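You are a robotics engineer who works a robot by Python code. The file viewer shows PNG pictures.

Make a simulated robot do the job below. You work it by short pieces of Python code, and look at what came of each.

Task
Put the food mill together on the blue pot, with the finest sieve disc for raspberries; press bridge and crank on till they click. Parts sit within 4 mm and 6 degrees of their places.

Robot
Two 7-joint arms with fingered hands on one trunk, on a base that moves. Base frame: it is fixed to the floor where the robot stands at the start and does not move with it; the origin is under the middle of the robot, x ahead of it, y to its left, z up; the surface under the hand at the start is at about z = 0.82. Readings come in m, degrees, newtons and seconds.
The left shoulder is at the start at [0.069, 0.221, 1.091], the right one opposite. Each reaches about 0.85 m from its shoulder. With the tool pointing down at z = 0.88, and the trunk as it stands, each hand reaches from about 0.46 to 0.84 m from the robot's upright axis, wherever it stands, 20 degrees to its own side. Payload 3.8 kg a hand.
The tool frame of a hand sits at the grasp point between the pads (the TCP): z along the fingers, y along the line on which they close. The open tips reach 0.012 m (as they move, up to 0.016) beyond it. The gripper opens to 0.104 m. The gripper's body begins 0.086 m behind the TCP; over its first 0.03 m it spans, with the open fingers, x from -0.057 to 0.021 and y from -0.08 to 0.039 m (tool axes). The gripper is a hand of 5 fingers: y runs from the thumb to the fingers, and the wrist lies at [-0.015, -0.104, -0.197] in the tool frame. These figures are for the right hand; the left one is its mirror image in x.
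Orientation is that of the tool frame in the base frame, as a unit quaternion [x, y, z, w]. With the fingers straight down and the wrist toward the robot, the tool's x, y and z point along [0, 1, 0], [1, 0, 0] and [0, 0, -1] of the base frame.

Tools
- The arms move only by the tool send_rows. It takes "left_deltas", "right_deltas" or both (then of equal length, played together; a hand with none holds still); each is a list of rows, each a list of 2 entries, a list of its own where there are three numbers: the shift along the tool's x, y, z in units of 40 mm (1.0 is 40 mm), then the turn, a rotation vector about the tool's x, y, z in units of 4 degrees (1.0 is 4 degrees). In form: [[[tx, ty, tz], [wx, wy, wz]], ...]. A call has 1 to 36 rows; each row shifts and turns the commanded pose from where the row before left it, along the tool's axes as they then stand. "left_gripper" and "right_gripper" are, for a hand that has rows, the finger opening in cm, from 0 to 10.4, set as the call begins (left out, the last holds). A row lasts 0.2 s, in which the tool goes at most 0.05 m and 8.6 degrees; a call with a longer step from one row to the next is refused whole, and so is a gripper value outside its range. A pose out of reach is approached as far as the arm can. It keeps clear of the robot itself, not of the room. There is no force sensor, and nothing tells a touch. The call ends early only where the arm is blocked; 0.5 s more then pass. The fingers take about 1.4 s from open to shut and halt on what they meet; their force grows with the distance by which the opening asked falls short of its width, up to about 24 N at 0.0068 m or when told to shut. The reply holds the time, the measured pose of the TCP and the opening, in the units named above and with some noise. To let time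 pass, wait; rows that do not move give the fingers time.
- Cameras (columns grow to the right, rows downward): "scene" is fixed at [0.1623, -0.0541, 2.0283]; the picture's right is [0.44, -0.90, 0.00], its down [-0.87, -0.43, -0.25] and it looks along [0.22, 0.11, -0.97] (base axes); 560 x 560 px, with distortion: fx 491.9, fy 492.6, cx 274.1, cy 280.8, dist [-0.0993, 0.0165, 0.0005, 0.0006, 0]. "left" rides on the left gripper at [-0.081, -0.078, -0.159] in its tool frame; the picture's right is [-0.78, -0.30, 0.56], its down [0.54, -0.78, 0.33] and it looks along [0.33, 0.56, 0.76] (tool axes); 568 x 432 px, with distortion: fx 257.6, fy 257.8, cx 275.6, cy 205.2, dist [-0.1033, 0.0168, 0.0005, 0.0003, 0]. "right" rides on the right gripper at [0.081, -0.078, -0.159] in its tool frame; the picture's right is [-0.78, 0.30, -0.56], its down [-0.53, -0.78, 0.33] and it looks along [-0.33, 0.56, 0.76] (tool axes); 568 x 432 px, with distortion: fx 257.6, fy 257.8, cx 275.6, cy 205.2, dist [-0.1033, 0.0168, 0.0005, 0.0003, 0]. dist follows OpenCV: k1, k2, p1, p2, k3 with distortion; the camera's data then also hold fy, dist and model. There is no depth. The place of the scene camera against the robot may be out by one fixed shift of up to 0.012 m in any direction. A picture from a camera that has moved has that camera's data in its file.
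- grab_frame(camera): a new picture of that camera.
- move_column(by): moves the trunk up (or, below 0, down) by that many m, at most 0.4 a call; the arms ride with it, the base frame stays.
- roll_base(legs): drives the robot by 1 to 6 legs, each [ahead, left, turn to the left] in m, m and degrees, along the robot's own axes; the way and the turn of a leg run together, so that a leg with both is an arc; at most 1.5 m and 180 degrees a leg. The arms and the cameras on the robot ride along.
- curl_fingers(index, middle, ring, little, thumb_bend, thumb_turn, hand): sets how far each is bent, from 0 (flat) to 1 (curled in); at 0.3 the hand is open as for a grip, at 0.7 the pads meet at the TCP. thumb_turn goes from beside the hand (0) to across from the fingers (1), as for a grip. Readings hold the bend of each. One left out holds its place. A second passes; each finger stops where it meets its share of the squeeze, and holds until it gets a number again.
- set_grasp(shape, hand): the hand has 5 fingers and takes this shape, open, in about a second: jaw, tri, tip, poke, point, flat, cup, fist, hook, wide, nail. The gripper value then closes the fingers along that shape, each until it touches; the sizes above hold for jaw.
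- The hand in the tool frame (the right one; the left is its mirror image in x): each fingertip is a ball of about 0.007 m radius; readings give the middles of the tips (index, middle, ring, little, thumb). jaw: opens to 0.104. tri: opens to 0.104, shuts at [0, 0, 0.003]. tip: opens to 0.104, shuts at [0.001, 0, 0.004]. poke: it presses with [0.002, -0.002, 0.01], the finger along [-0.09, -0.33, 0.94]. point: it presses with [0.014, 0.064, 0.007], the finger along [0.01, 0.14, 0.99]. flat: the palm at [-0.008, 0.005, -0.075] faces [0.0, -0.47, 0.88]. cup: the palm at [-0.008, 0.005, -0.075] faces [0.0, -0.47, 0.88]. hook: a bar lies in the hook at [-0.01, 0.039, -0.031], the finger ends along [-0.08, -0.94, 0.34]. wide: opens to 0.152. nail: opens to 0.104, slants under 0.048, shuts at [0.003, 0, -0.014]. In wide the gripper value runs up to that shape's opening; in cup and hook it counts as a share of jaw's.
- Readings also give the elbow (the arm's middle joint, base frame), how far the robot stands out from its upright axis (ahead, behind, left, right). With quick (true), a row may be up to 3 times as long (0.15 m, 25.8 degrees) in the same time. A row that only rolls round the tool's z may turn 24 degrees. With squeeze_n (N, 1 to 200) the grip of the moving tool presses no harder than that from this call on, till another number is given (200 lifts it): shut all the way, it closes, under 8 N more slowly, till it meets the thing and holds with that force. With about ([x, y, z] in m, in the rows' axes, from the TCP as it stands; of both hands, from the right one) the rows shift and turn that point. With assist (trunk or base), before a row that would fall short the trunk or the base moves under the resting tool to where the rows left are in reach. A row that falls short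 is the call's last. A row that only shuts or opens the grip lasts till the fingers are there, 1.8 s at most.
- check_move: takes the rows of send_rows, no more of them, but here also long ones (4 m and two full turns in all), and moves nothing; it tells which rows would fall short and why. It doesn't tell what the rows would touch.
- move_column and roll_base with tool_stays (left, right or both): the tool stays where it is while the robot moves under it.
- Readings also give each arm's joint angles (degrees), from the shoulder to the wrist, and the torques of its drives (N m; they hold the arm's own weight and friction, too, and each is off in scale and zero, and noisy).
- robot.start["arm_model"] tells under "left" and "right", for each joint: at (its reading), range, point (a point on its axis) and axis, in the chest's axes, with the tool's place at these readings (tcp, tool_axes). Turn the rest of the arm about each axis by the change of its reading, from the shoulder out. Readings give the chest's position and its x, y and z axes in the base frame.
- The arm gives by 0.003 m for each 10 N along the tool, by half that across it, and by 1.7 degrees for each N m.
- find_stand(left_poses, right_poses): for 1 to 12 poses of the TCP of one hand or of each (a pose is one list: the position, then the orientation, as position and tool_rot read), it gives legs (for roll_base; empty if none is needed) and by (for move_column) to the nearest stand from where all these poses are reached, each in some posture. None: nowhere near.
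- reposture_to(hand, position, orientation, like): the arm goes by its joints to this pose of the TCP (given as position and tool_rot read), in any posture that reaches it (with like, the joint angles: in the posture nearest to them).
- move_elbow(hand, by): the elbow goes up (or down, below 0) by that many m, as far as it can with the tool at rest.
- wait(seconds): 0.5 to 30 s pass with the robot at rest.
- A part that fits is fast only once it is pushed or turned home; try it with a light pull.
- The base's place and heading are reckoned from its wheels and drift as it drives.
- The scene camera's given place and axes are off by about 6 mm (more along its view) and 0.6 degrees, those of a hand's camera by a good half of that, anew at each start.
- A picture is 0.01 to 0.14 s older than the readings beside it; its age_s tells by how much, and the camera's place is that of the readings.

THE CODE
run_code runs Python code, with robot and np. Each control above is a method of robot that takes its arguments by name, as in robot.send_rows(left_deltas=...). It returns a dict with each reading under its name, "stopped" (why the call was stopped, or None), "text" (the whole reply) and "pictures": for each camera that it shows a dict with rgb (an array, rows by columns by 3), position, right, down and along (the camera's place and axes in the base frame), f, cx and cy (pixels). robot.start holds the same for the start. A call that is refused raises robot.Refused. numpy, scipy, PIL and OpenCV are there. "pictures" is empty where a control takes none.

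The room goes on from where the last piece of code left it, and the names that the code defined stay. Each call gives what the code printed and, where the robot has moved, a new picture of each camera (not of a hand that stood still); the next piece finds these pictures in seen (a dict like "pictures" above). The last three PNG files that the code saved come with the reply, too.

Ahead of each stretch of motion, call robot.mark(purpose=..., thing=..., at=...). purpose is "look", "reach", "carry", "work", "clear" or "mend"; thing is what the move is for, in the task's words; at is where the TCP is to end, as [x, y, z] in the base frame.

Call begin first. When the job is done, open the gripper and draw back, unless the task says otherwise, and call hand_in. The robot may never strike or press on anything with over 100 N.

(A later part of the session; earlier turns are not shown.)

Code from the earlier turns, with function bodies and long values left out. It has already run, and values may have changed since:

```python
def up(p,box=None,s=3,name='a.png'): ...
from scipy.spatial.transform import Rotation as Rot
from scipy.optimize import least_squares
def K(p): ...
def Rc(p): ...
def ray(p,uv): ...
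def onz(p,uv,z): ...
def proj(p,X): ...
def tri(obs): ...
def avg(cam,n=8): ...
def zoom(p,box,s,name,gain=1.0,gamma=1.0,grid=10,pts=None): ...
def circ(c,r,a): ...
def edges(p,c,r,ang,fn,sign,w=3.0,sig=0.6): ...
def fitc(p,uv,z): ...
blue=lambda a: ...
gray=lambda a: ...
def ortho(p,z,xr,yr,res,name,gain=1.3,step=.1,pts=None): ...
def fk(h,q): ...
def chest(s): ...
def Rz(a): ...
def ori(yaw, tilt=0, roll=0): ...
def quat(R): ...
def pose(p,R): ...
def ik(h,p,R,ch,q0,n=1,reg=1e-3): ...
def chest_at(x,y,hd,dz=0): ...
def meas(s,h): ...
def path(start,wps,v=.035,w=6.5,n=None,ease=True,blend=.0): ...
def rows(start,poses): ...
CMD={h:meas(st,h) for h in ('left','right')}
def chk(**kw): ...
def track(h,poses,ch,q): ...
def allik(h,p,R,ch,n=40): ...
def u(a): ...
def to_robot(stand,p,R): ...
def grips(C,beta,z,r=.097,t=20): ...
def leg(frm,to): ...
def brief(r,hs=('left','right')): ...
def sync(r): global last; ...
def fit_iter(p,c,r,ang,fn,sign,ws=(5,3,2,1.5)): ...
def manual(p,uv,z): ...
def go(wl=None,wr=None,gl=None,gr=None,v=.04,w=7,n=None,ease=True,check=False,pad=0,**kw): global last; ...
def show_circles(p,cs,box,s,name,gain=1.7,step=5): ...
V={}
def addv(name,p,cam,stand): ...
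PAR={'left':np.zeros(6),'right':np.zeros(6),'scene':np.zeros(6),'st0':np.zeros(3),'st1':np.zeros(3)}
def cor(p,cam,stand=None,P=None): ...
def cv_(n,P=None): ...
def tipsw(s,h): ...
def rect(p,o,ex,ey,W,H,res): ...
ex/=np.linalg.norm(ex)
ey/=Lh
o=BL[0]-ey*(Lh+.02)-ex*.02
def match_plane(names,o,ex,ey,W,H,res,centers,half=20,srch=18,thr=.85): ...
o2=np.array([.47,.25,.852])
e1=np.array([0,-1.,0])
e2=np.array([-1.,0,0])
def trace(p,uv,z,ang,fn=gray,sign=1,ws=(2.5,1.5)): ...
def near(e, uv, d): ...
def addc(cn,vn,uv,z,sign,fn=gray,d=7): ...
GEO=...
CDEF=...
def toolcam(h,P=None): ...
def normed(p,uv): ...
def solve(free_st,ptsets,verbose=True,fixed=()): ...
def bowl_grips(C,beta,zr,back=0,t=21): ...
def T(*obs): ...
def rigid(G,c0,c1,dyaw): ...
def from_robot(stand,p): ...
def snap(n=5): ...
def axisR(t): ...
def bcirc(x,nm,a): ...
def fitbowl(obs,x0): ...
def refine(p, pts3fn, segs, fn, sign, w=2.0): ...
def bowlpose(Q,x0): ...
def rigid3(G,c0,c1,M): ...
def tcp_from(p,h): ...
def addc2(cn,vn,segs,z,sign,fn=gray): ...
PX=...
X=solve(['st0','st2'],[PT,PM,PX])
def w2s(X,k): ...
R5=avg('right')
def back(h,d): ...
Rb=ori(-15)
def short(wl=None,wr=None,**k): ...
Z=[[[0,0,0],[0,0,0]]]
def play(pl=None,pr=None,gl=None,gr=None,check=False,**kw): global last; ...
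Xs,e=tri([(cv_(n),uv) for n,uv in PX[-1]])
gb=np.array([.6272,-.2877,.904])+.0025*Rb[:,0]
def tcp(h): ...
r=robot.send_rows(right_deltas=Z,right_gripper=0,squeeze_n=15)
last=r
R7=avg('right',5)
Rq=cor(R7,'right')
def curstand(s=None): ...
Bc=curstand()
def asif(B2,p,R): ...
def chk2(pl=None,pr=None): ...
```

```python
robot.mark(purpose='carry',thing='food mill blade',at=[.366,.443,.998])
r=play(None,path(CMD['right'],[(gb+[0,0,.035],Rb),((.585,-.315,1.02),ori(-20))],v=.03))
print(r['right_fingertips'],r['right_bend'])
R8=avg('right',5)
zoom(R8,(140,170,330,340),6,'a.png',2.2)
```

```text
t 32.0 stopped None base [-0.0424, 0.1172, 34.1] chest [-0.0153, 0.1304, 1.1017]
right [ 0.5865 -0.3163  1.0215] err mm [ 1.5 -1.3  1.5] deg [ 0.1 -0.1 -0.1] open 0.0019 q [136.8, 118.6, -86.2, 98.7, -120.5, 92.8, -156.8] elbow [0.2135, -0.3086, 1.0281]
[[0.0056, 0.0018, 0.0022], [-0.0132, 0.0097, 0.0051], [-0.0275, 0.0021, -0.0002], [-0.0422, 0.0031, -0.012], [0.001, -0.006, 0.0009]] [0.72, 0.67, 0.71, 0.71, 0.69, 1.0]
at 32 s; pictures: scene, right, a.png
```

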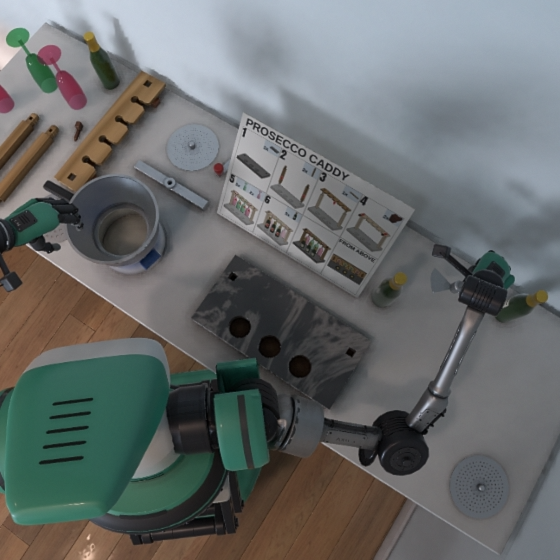

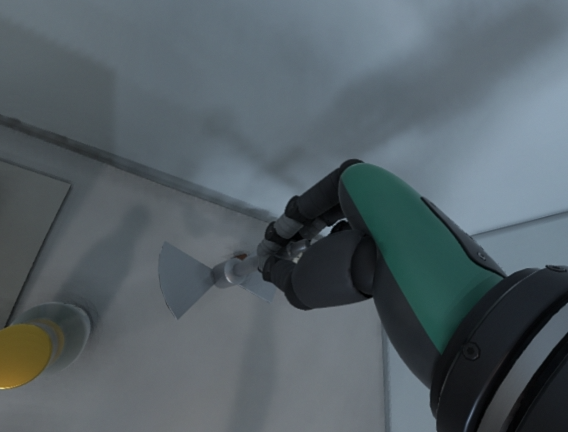

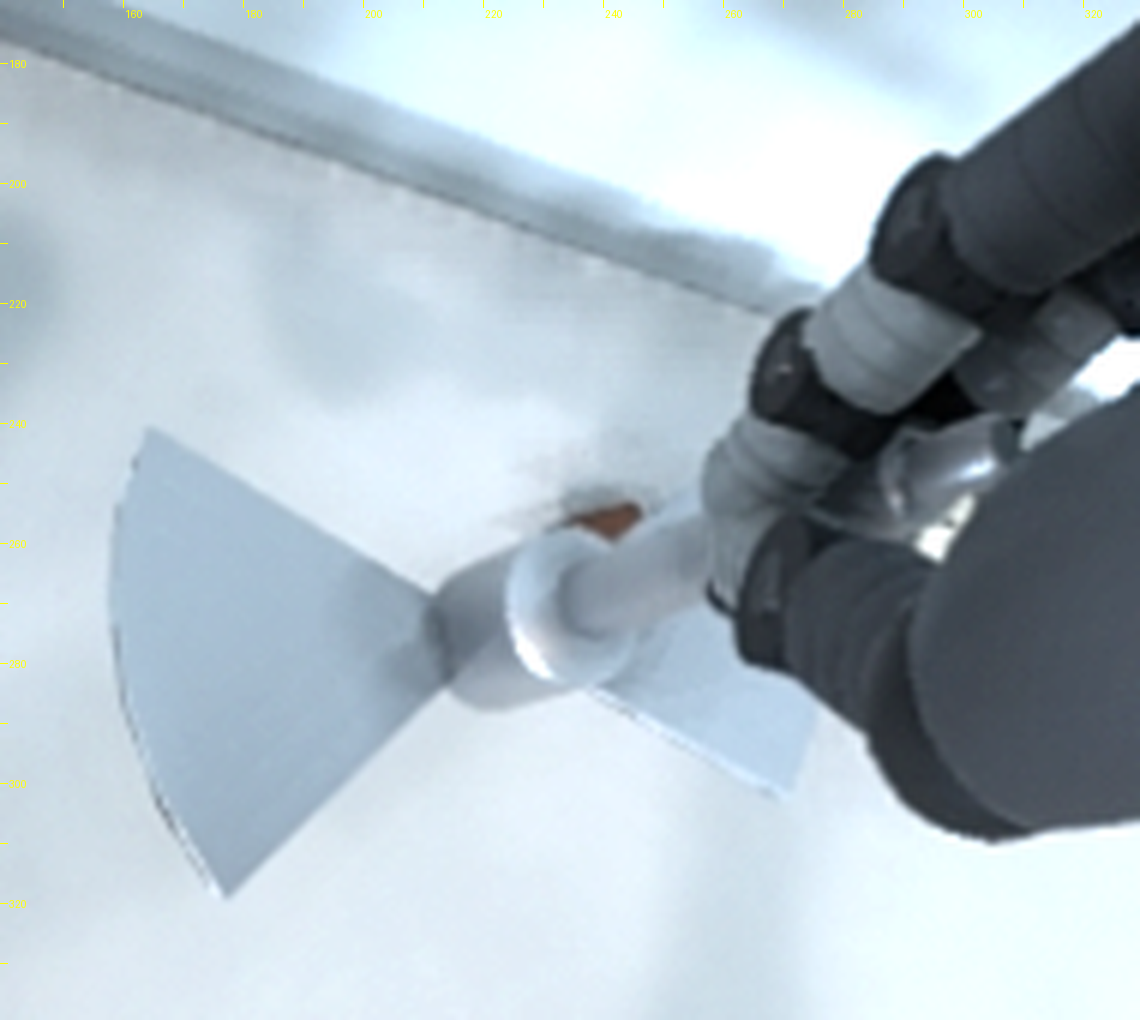

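```python
addv('R7',R7,'right',2)
def T2(*obs):
    X_,e=tri([(cv_(n),uv) for n,uv in obs]);return w2s(X_,2),np.abs(e).max()
cA=T2(('R6',(154.5,262)),('R7',(166,250.5)),('S',(414.3,265.3)));cB=T2(('R6',(171.3,326)),('R7',(186.5,326.5)),('R1',(175,170)),('S',(417.5,289.7)))
cC=T2(('R6',(247.5,241.5)),('R1',(208.7,126.3)),('S',(459,264.5)),('L1',(379.5,57)));cD=T2(('R1',(220.5,156.3)),('S',(458.3,292)))
print(cA,cB,cC,cD,sep='\n')
ax0=np.array([.6272,-.2877,.82])
BLD={'A':cA[0]-ax0,'B':cB[0]-ax0,'C':cC[0]-ax0,'D':cD[0]-ax0,'hub':np.array([0,0,.030]),'step':np.array([0,0,.1]),'tip':np.array([0,0,.113])}
def blade_pose(obs,x0):
    f=lambda x:np.concatenate([proj(p,x[:3]+Rot.from_rotvec(x[3:]).apply(BLD[k]))-uv for p,k,uv in obs])
    s=least_squares(f,x0,x_scale=[.001]*3+[.01]*3);return s.x,s.fun.round(1)
Rq=cor(R8,'right')
x,e=blade_pose([(Rq,'A',(164,240.7)),(Rq,'B',(177,319)),(Rq,'D',(270,302.5)),(Rq,'hub',(235,270.3)),(Rq,'step',(293,251))],np.r_[.585,-.315,.936,0,0,0])
p,R=tcp('right');axs=Rot.from_rotvec(x[3:]).apply([0,0,1]);print(x,np.degrees(x[3:]),e)
print('bottom in tool',R.T@(x[:3]-p),'axis',R.T@axs,'at pads',R.T@(x[:3]+axs*.081-p))
r=robot.wait(seconds=1.5);print(r['right_fingertips'],r['right_bend'])
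R9=avg('right',5);zoom(R9,(140,170,330,340),6,'a.png',2.2)
```

```text
(array([ 0.6341, -0.2258,  0.825 ]), np.float64(1.5))
(array([ 0.5748, -0.2546,  0.8375]), np.float64(0.7))
(array([ 0.6852, -0.3286,  0.8311]), np.float64(1.8))
(array([ 0.6213, -0.3533,  0.8212]), np.float64(0.2))
[ 0.5806 -0.3107  0.9354  0.1301  0.086  -0.2456] [  7.4561   4.9285 -14.0697] [ 0.8 -0.3 -0.6  1.2 -0.9 -0.1  1.4 -0.6 -0.6 -0.3]
bottom in tool [ 0.0033 -0.0058  0.0844] axis [-0.1041  0.1135 -0.9881] at pads [-0.0052  0.0034  0.0044]
[[0.0052, -0.0018, 0.0016], [-0.0092, 0.0105, 0.006], [-0.0271, 0.0009, 0.0004], [-0.0423, 0.0026, -0.0121], [-0.0021, -0.0077, 0.0021]] [0.73, 0.65, 0.71, 0.71, 0.69, 1.0]
at 34 s; pictures: scene, a.png
```

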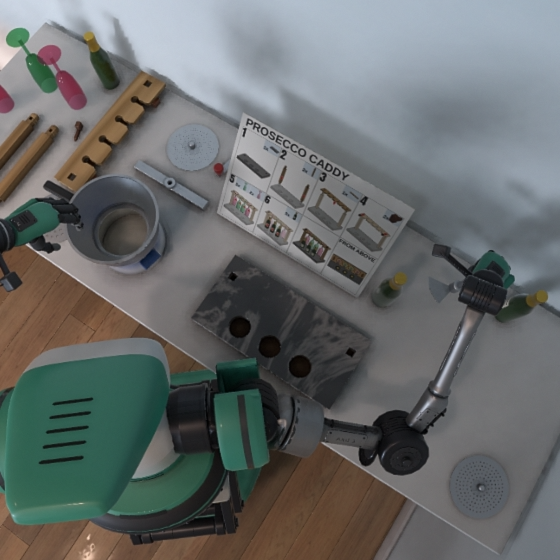

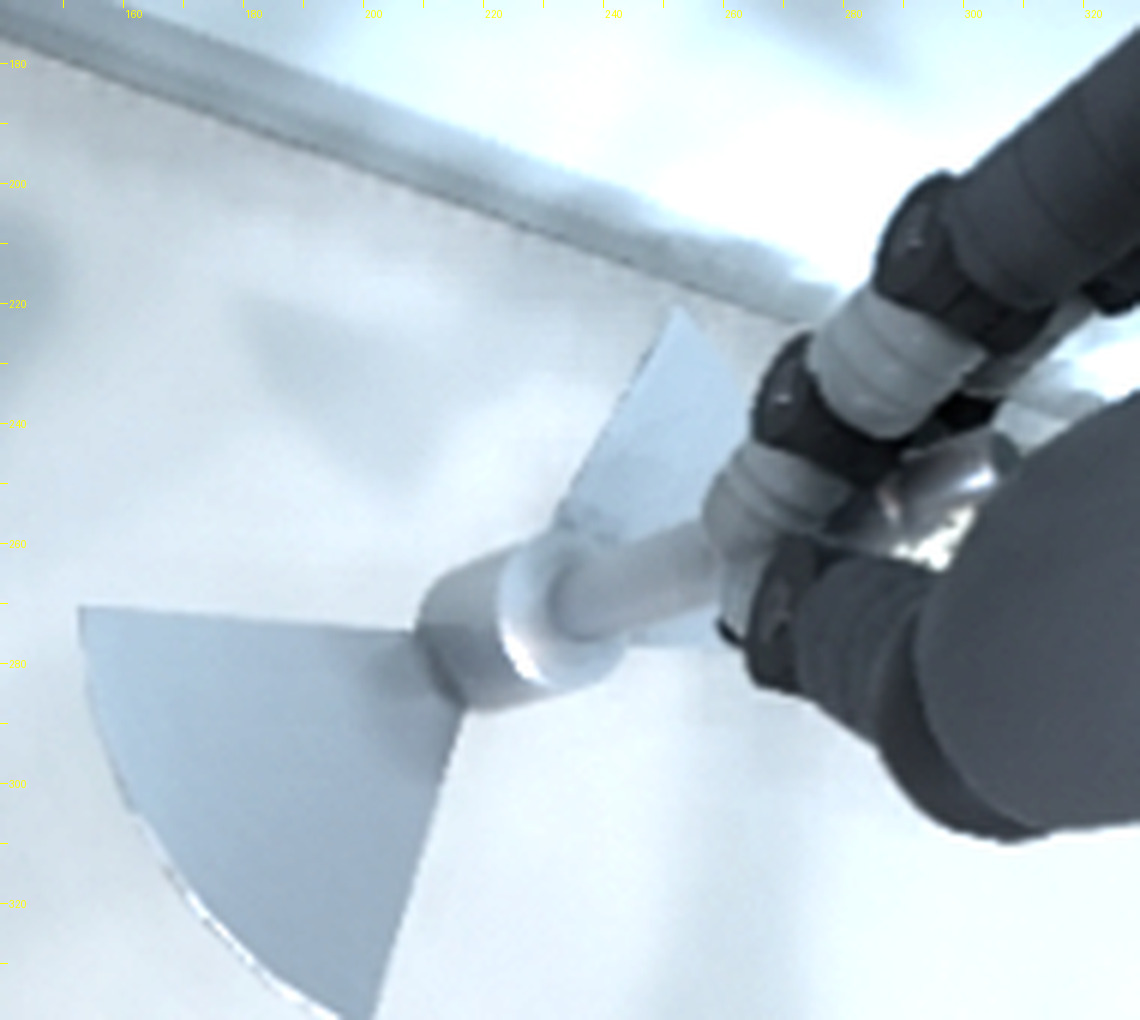

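```python
ims=[]
for i in range(3):
    r=robot.wait(seconds=.5);print(r['time'],r['right_fingertips'][:2],r['right_fingertips'][4],r['right_bend'],r['right_opening'])
    ims.append(avg('right',2)['rgb'][190:360,135:330])
up(np.clip(np.hstack(ims)*2.2,0,255).astype(np.uint8),None,2.6,'a.png')
```

```text
34.0 [[0.0052, -0.0018, 0.0016], [-0.0118, 0.0105, 0.0047]] [-0.0021, -0.0077, 0.0021] [0.73, 0.66, 0.71, 0.71, 0.7, 1.0] 0.0004
34.5 [[0.0052, -0.0018, 0.0016], [-0.0127, 0.0095, 0.0048]] [-0.0019, -0.007, 0.0014] [0.73, 0.66, 0.71, 0.72, 0.7, 1.0] 0.0004
35.0 [[0.0052, -0.0018, 0.0016], [-0.0127, 0.0095, 0.0048]] [-0.0019, -0.007, 0.0014] [0.73, 0.66, 0.71, 0.72, 0.7, 1.0] 0.0004
at 35 s; pictures: scene, a.png
```

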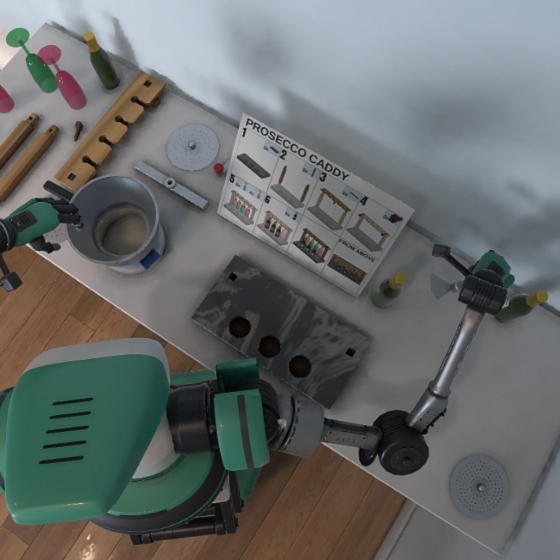

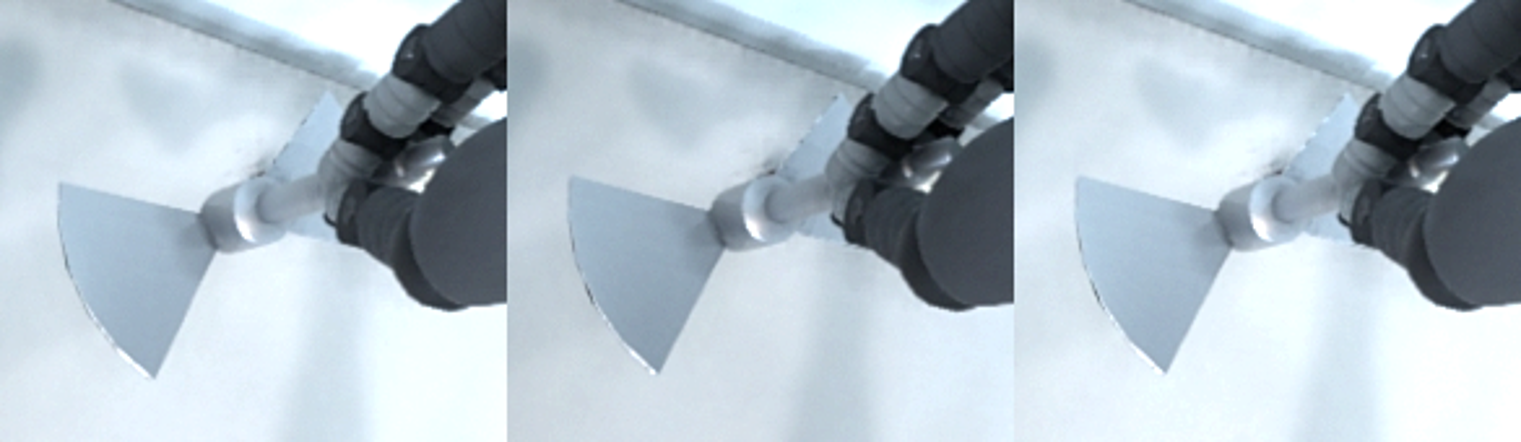

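```python
B2=(.015,.41,-13)
r=robot.roll_base(legs=[leg(curstand(r),B2)]);last=r
for h in CMD: CMD[h]=tcp(h)
brief(r);print(r['right_fingertips'],r['right_bend'],curstand())
L10=avg('left');R10=avg('right',4);S10=avg('scene',4)
```

```text
t 38.1 stopped None base [0.0123, 0.4121, -11.4] chest [0.0413, 0.4021, 1.1006]
left [0.4839 0.4301 1.0823] err mm [ 1.2 -0.7  1.8] deg [-0.1  0.1 -0.2] open 0.045 q [-10.0, 122.5, 44.3, 120.1, 128.7, -44.9, -5.3] elbow [0.2539, 0.8261, 1.248]
right [ 0.1444 -0.3383  1.0216] err mm [-0.   1.3  1.4] deg [0.  0.2 0.1] open 0.0004 q [136.8, 118.6, -86.3, 98.6, -120.5, 92.8, -156.8] elbow [-0.11, -0.0692, 1.0289]
[[0.0049, -0.0043, 0.0003], [-0.0081, 0.0109, 0.005], [-0.0276, -0.0001, 0.0002], [-0.0416, 0.002, -0.0114], [-0.0027, -0.009, 0.003]] [0.73, 0.66, 0.72, 0.72, 0.69, 1.0] (0.0123, 0.4121, np.float64(-11.560513528146956))
at 38 s; pictures: scene, right, left
```

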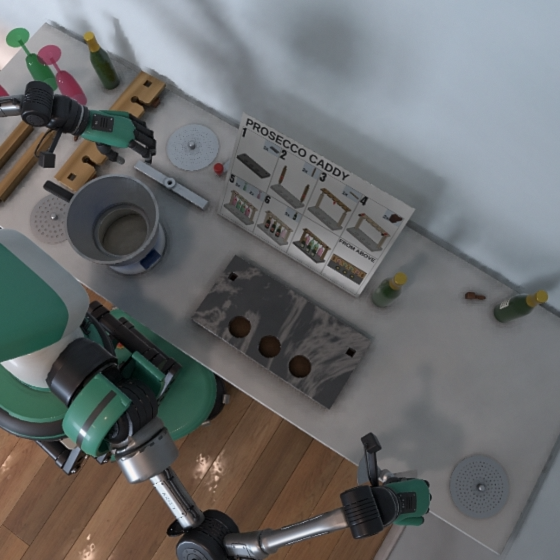

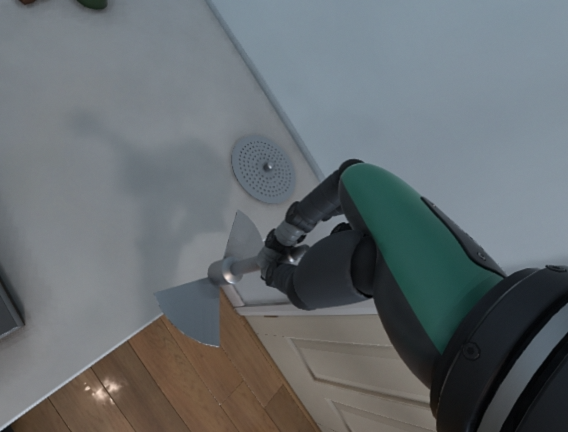

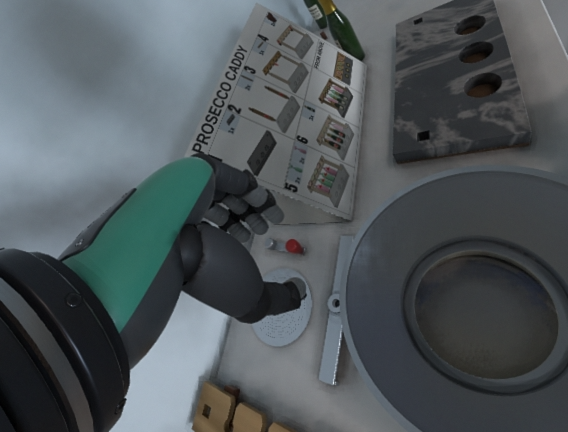

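```python
addv('L10',L10,'left',3);addv('S10',S10,'scene',None);PAR['st3']=PAR['st2'].copy()
zoom(L10,(240,225,370,400),6,'a.png',1.8,pts=proj(cv_('L10'),X[-len(PX):-1]))
xw=np.r_[GEO['pot'],.909,0,0]
zoom(L10,(330,155,568,432),4,'b.png',1.8,pts=np.vstack([proj(cv_('L10'),bcirc(xw,nm,np.arange(0,360,6.))) for nm in ('ri','ro','rh')]))
zoom(R10,(135,190,330,360),5,'c.png',2)
```

```text
at 38 s; pictures: a.png, b.png, c.png
```

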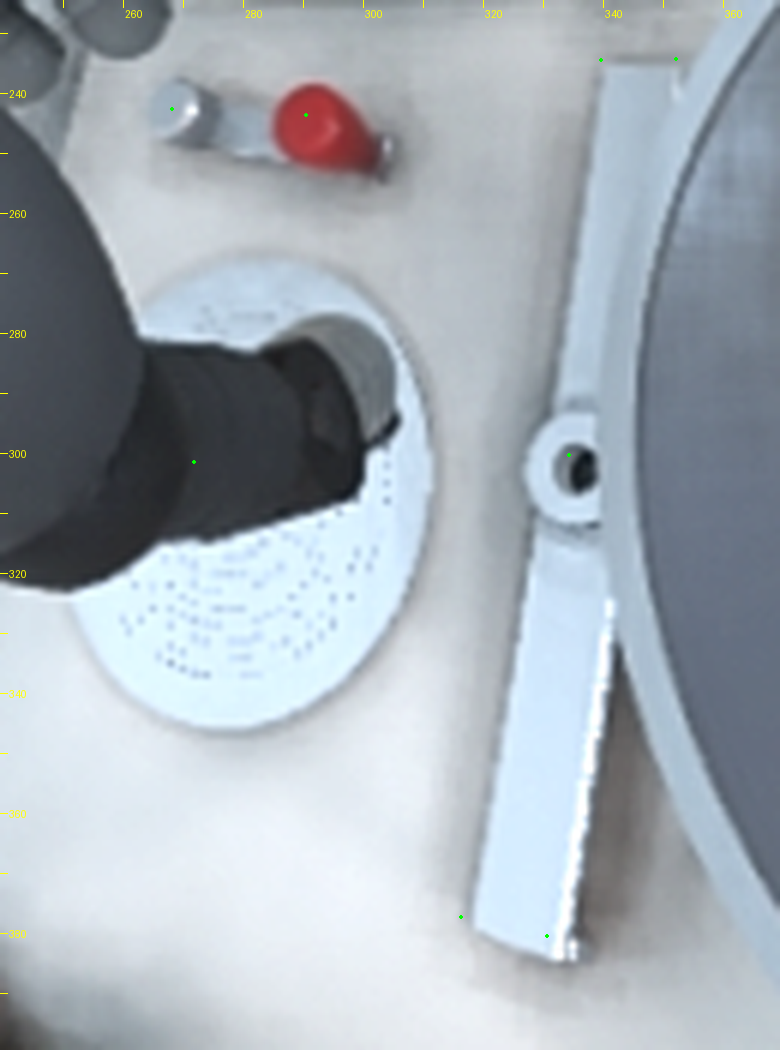

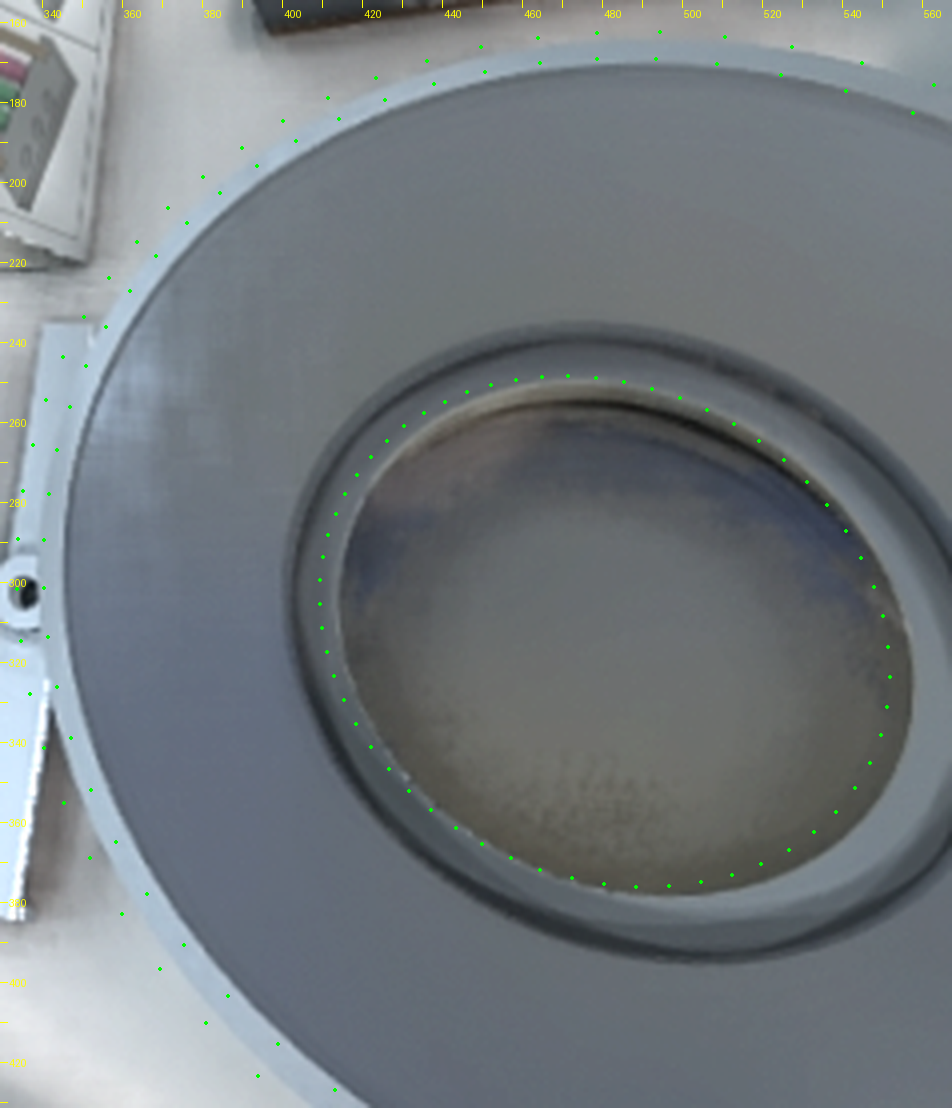

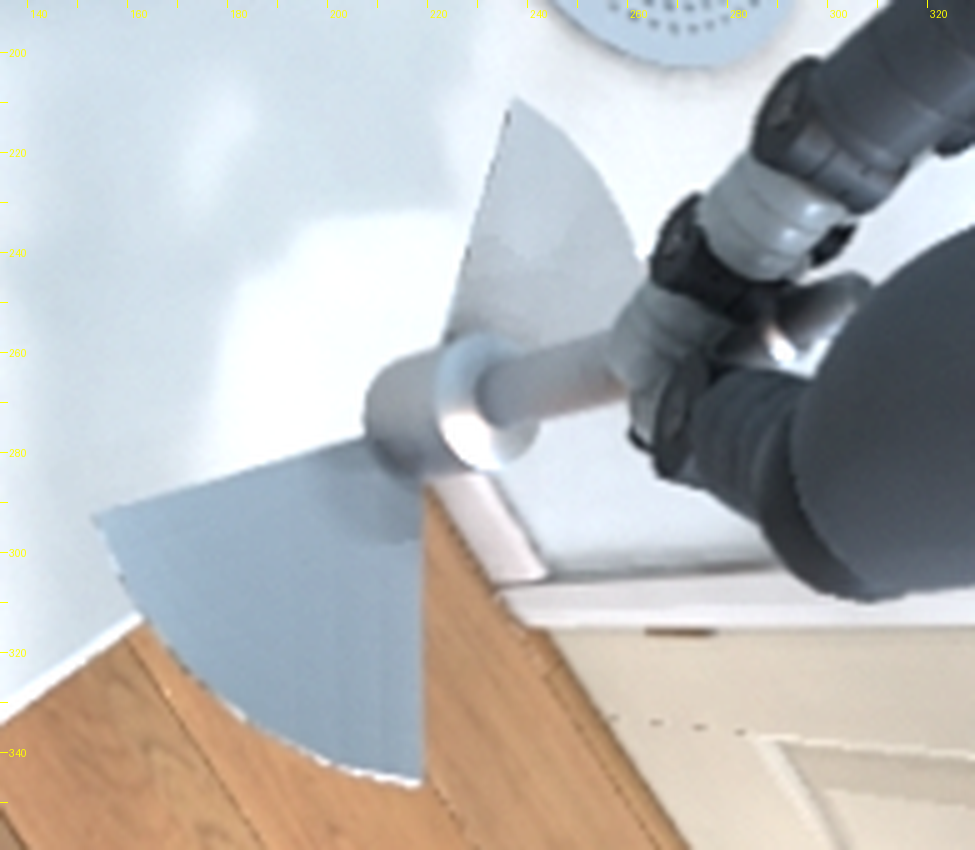

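```python
GEO['bowl2']=GEO['pot'].copy();GEO['zrim2']=np.array([1.001]);GEO['zh2']=np.array([.912]);GEO['bowl2h']=GEO['pot'].copy()
CDEF['ri2']=('bowl2','zrim2','ri');CDEF['rh2']=('bowl2h','zh2','rh')
a=addc2('ri2','L10',[[(560,184),(520,173),(480,171),(440,178),(400,191),(370,216),(352,248),(346,290),(350,335),(365,373),(390,408),(415,428)]],1.001,1)
b=addc2('rh2','L10',[[(415,310),(425,340),(450,365),(490,377.5),(525,373),(550,353),(557,325)]],.912,1)
c=addc2('ri2','L6',[[(300,146),(325,140),(350,144),(370,161),(380,190),(378,218),(368,243),(350,267),(330,283)]],1.001,1)
d=addc2('ri2','S10',[[(70,205),(80,190),(100,177.5),(120,175.3),(140,183),(152,198),(155.5,218),(150,237),(135,254),(110,260),(88,255),(72,241),(67,222),(70,205)]],1.001,1)
e_=addc2('disc','L10',[[(268,274),(285,267),(298,270)],[(308,285),(311.5,303),(307,325),(295,341),(278,346),(262,341),(254,328)]],.823,-1,blue)
cen=[(a_,b_) for a_ in range(35,420,47) for b_ in (40,65,110,150,190,240,285)]
PT=match_plane(['S','L0','R0','L1','R1','R4','L4','L5','R5','L6','L10'],o,ex,ey,500,370,.001,cen)
cen=[(72,72),(110,50),(60,110),(90,145),(155,140),(235,60),(255,110),(320,70),(350,100),(385,85),(412,112),(370,150),(405,160),(380,200),(300,130),(160,65),(60,180)]
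PM=match_plane(['S0','L0','R0','L1','R1','L2','L4','L5','L6','L10'],o2,e1,e2,480,300,.001,cen,half=17,srch=16,thr=.8)
print({n:sum(any(k==n for k,_ in ob) for ob in PT+PM) for n in V})
PX[1]+=[('L10',(290.7,245)),('R5',(319.3,138.3))];PX[2]+=[('L10',(335.3,302.5))];PX[3]+=[('L10',(268.5,242.7)),('R5',(330.3,106))];PX[4]+=[('L10',(340.3,235.3))];PX[6]+=[('L10',(318.3,378.8))]
X=solve(['st0','st2','st3'],[PT,PM,PX]);print(X[-len(PX):])
zoom(L10,(330,155,568,432),3,'b.png',1.8,pts=np.r_[a,b])
```

```text
{'S': 60, 'S0': 15, 'L0': 18, 'R0': 48, 'L1': 50, 'R1': 17, 'L2': 2, 'R2': 0, 'L4': 29, 'R4': 47, 'R5': 25, 'L5': 23, 'R6': 0, 'L6': 30, 'S6': 0, 'R7': 0, 'L10': 59, 'S10': 0}
{'pts': 1.05, 'ri/R2/0': 0.16, 'ri/R2/1': 0.35, 'rh/R2/2': 0.21, 'ri/L2/3': 0.33, 'ri/L2/4': 0.89, 'rf/L2/5': 0.58, 'ri/R1/6': 0.12, 'rh/R1/7': 0.28, 'rf/R1/8': 0.85, 'ro/S/9': 0.45, 'ro/R1/10': 0.29, 'disc/L0/11': 0.2, 'disc/R0/12': 0.17, 'disc/S0/13': 0.16, 'pot/L0/14': 0.35, 'pot/S0/15': 0.35, 'pi/R4/16': 0.27, 'pi/L4/17': 0.27, 'pi/L0/18': 0.18, 'disc/R4/19': 0.13, 'ri2/L10/20': 0.21, 'rh2/L10/21': 0.12, 'ri2/L6/22': 0.37, 'ri2/S10/23': 0.23, 'disc/L10/24': 0.21, 'tips': 1.36, 'prior': 0.69}
left [ 1.2 -0.1  0.1 -5.6 -4.   8.6] +- [0.4 0.4 0.4 1.  1.1 0.8]
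right [ 1.1 -1.6  4.9 -0.4  1.1 -1.3] +- [0.4 0.4 0.4 0.9 0.8 0.7]
scene [ 4.   9.6 17.4  3.3  2.3 -7.9] +- [2.2 2.2 0.9 1.8 1.9 1.2]
st0 [-1.5 -1.8  4.9] +- [0.3 0.7 1.2]
st2 [-2.6 -0.1  1.8] +- [0.4 0.8 1.2]
st3 [-3.3  0.3 -3.8] +- [0.5 0.8 1.3]
{'bowl': ([0.3203, -0.3605], [0.3, 0.2]), 'zrim': ([0.9129], [0.4]), 'ri': ([0.1007], [0.1]), 'ro': ([0.107], [0.2]), 'zh': ([0.8225], [0.8]), 'rh': ([0.0597], [0.2]), 'zf': ([0.8331], [0.8]), 'rf': ([0.0904], [0.4]), 'disc': ([0.6712, 0.4403], [0.8, 0.6]), 'zd': ([0.8231], [1.0]), 'rd': ([0.0704], [0.2]), 'pot': ([0.3637, 0.4435], [0.7, 0.5]), 'zp': ([0.9183], [1.0]), 'rp': ([0.0834], [0.2]), 'rpi': ([0.0804], [0.2]), 'zpi': ([0.9196], [0.6]), 'bowl2': ([0.3615, 0.4434], [0.8, 0.5]), 'zrim2': ([1.0002], [0.6]), 'zh2': ([0.9076], [2.5]), 'bowl2h': ([0.3613, 0.4437], [0.8, 0.7])}
[[ 0.6711  0.4405  0.8411]
 [ 0.6341  0.3367  0.8576]
 [ 0.5443  0.433   0.8477]
 [ 0.7096  0.3185  0.8349]
 [ 0.5448  0.3213  0.8401]
 [ 0.522   0.324   0.8396]
 [ 0.5673  0.5425  0.8417]
 [ 0.5424  0.5425  0.8454]
 [ 0.6252 -0.2863  0.9341]]
at 38 s; pictures: b.png
```

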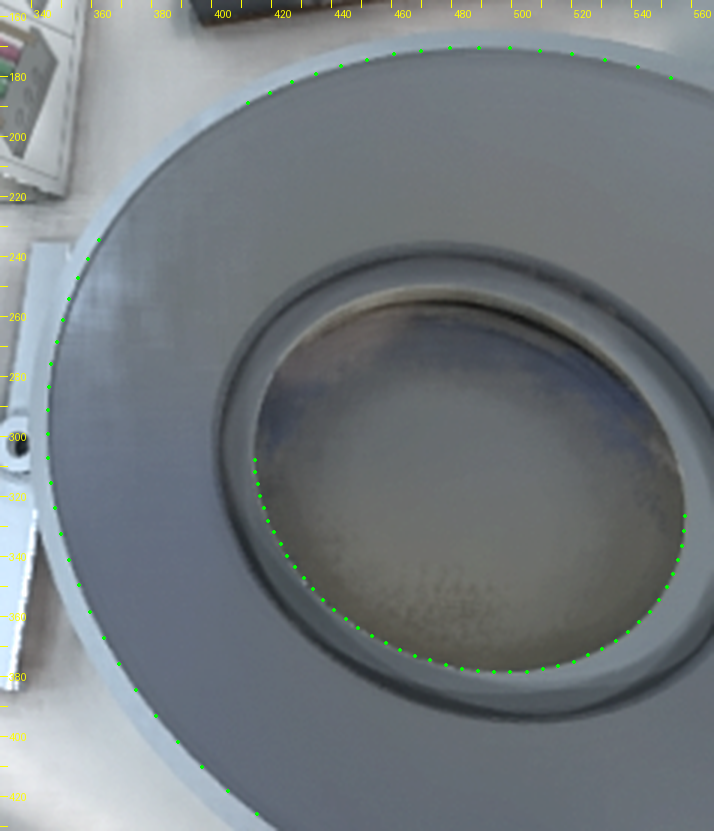

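```python
pin=w2s([*GEO['disc'],.823],3);bowl3=w2s([*GEO['bowl2'],1.0],3);print(pin,bowl3)
p4=cv_('R4');print('pin dia',np.linalg.norm(onz(p4,(145,68.5),.826)-onz(p4,(154.5,68.5),.826)),np.linalg.norm(onz(p4,(144.8,62.5),.841)-onz(p4,(152.7,62.5),.841)))
Rd=ori(-55);gd=np.r_[pin[:2],.8355]-.0015*Rd[:,0]
pl=path(CMD['left'],[((.60,.44,1.03),ori(-58,3)),(gd+[-.004,0,.10],Rd),(gd+[0,0,.05],Rd)],v=.035)
pr=path(CMD['right'],[((.27,-.17,1.03),ori(-55)),((.37,.10,1.05),ori(-40))],v=.045)
play(pl+path(pl[-1],[(gd,Rd)]),pr,check=True)
for h,ps in (('left',pl+[(gd,Rd)]),('right',pr)):
    t=track(h,ps,chest(last),last[h+'_joint angles']);print(h,t[-1][1].round(),t[-1][2][[3,5]])
```

```text
[0.6728 0.4426 0.823 ] [0.3631 0.4445 1.    ]
pin dia 0.014736998567283496 0.011858102673849147
13 every row is in reach
left fingertips at the last pose, as now bent (base frame): [[0.684, 0.412, 0.832], [0.698, 0.423, 0.832], [0.712, 0.432, 0.836], [0.725, 0.438, 0.848], [0.654, 0.466, 0.833]]
right fingertips at the last pose, as now bent (base frame): [[0.369, 0.107, 1.05], [0.372, 0.087, 1.045], [0.351, 0.079, 1.05], [0.343, 0.067, 1.062], [0.36, 0.104, 1.047]]
left [-56. 143.  44.  81. 131. -28. -24.] [[0.386  0.7189 1.1681]
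 [0.624  0.5359 1.0328]]
right [137.  69. -93. 136. -97. 104. -91.] [[ 0.0901 -0.101   1.1672]
 [ 0.2803  0.1557  1.2472]]
at 38 s; pictures: scene
```

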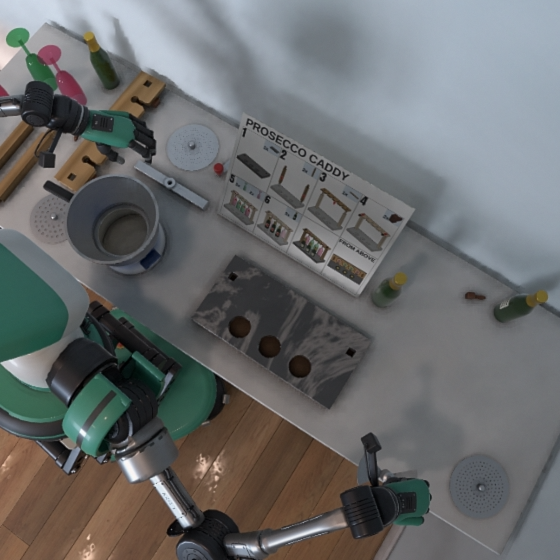

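```python
pr=path(CMD['right'],[((.28,-.17,1.01),ori(-55)),((.39,.09,1.01),ori(-40))],v=.045)
robot.mark(purpose='reach',thing='finest sieve disc',at=[float(x) for x in gd])
r=play(pl,pr,gl=3.2);print(r['right_fingertips'],r['left_fingertips'])
L11=avg('left');addv('L11',L11,'left',3);Lq=cor(L11,'left')
zoom(Lq,(230,170,440,350),5,'a.png',1.6,pts=np.vstack([proj(Lq,circ(pin,.0704,np.radians(np.arange(0,360,5.)))),proj(Lq,[pin,pin+[0,0,.018]])]))
```

```text
t 41.9 stopped None base [0.0122, 0.412, -11.4] chest [0.0396, 0.4033, 1.1026]
left [0.6726 0.442  0.8841] err mm [ 1.   0.3 -1.4] deg [-0.3 -0.2 -0.3] open 0.0285 q [-51.9, 141.3, 47.5, 82.0, 129.2, -33.9, -21.8] elbow [0.3768, 0.7282, 1.1827]
right [0.391  0.0904 1.0108] err mm [1.  0.4 0.8] deg [ 0.1  0.2 -0.2] open 0.0003 q [131.9, 69.7, -97.4, 135.2, -104.9, 98.9, -90.6] elbow [0.0929, -0.1032, 1.1589]
[[0.0045, -0.002, 0.001], [-0.012, 0.0101, 0.0059], [-0.0276, -0.0001, 0.0002], [-0.0416, 0.002, -0.0114], [-0.0012, -0.0068, 0.0019]] [[-0.0057, 0.0233, 0.0043], [0.0103, 0.0232, 0.0044], [0.0281, 0.0241, 0.0004], [0.0421, 0.026, -0.0115], [0.0001, -0.0243, 0.0036]]
at 42 s; pictures: scene, right, left, a.png
```

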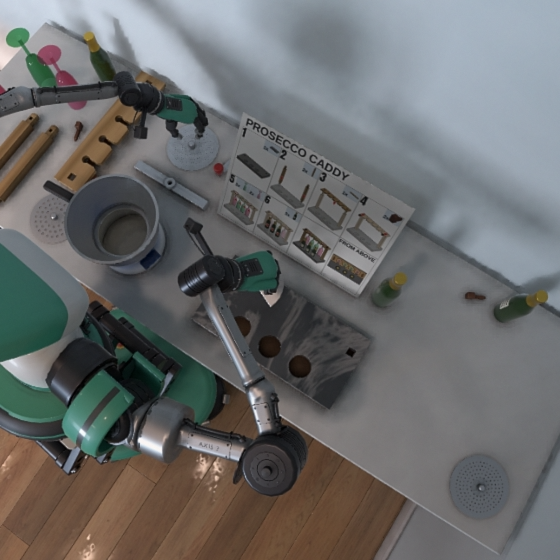

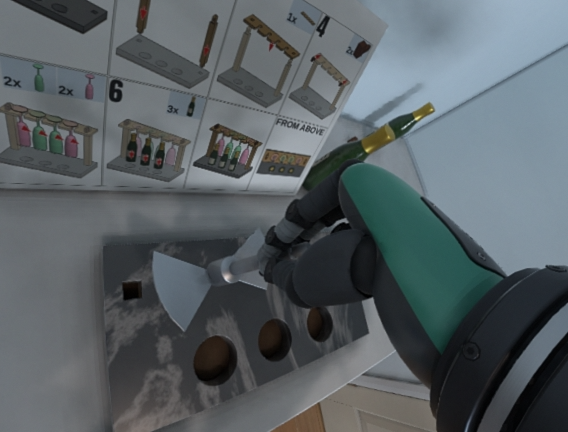

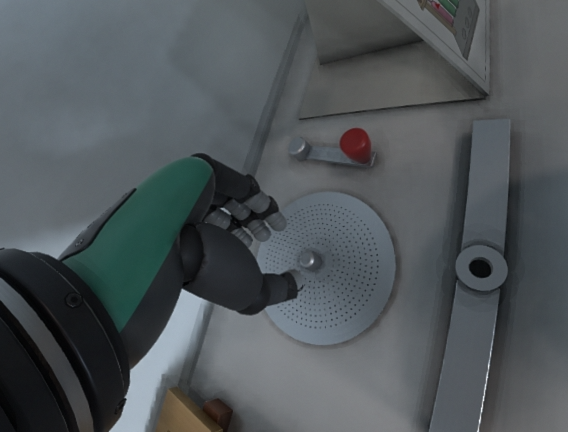

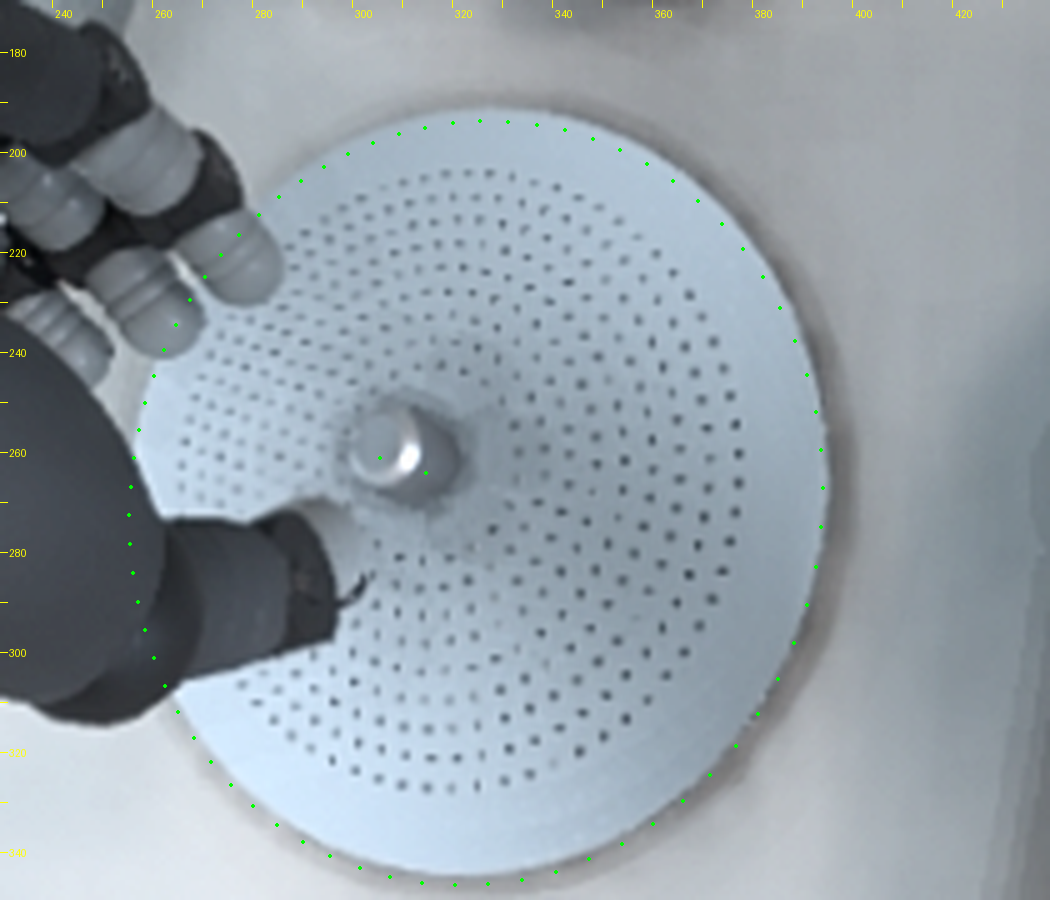

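```python
e_=addc2('disc','L11',[[(290,203),(310,193),(330,191),(355,197),(378,215),(392,243),(395,275),(385,307),(362,333),(335,344),(305,343),(280,330),(267,312)]],.823,-1,blue)
zoom(L11,(275,115,390,180),9,'a.png',1.7);zoom(L11,(440,105,530,310),6,'b.png',1.7)
PX[0]+=[('L11',(305.8,258.7))]
for z in (.82,.823,.826): print(z,fitc(Lq,e_,z))
```

```text
0.82 (array([0.6743, 0.4402, 0.0719]), np.float64(0.00012343921356786774))
0.823 (array([0.6728, 0.4405, 0.0709]), np.float64(0.00012175138432769794))
0.826 (array([0.6712, 0.4408, 0.0699]), np.float64(0.00012006298046159103))
at 42 s; pictures: a.png, b.png
```

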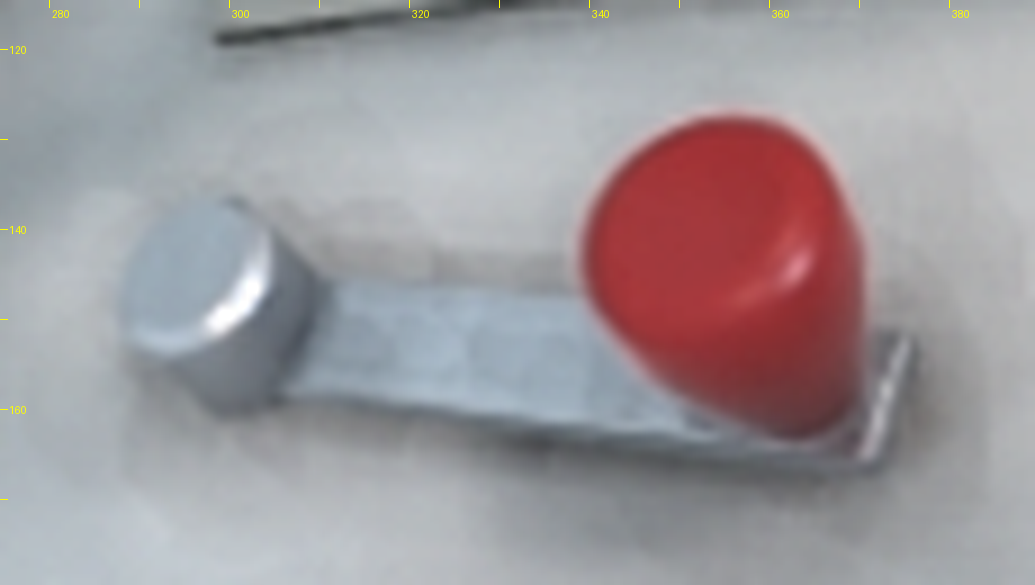

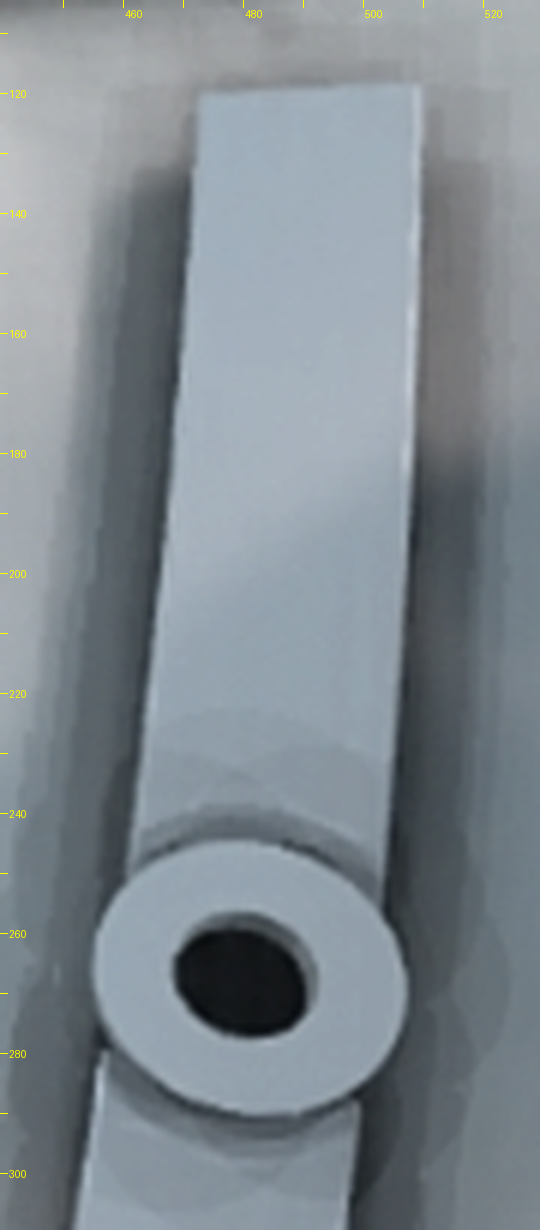

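```python
print(onz(Lq,(305.8,258.7),.841),onz(Lq,(305.8,258.7),.843))
err=tcp('left')[0]-CMD['left'][0];print(err)
gd=np.array([.672,.4404,.8372])-.0015*Rd[:,0]
r=play(path(CMD['left'],[(gd-np.r_[err[:2]*.5,0],Rd)],v=.022))
print((tcp('left')[0]-gd)*1000)
r=robot.send_rows(left_deltas=Z,left_gripper=.5,squeeze_n=12);last=r
brief(r,['left']);print(r['left_fingertips'],r['left_bend'],r['right_fingertips'])
L12=avg('left',4);zoom(L12,(200,160,400,350),5,'a.png',1.6)
```

```text
[0.6729 0.4405 0.841 ] [0.6718 0.4407 0.843 ]
[ 0.0005  0.0011 -0.0006]
t 43.2 stopped None base [0.0122, 0.412, -11.4] chest [0.0397, 0.4033, 1.1026]
left [0.6708 0.4379 0.837 ] err mm [ 0.3 -1.1 -0.2] deg [-0.2 -0.1 -0.3] open 0.0285 q [-57.4, 142.6, 47.1, 81.1, 127.8, -28.9, -22.3] elbow [0.3849, 0.7215, 1.1625]
[-0.701   0.1764 -0.933 ]
t 44.7 stopped None base [0.0123, 0.412, -11.4] chest [0.0397, 0.4032, 1.1026]
left [0.6709 0.4379 0.8372] err mm [ 0.4 -1.1  0. ] deg [-0.3 -0.2 -0.3] open 0.0086 q [-57.3, 142.6, 47.1, 81.1, 127.8, -28.8, -22.3] elbow [0.3859, 0.7196, 1.1619]
[[-0.0044, 0.0082, 0.0024], [0.0119, 0.0116, 0.0041], [0.0284, 0.0071, 0.0008], [0.0416, 0.0073, -0.0119], [-0.0007, -0.0092, 0.0018]] [0.7, 0.66, 0.7, 0.7, 0.67, 1.0] [[0.005, -0.0017, 0.0019], [-0.0136, 0.01, 0.0056], [-0.0276, -0.0001, 0.0002], [-0.0416, 0.002, -0.0114], [-0.0012, -0.0071, 0.0032]]
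at 45 s; pictures: scene, left, a.png
```

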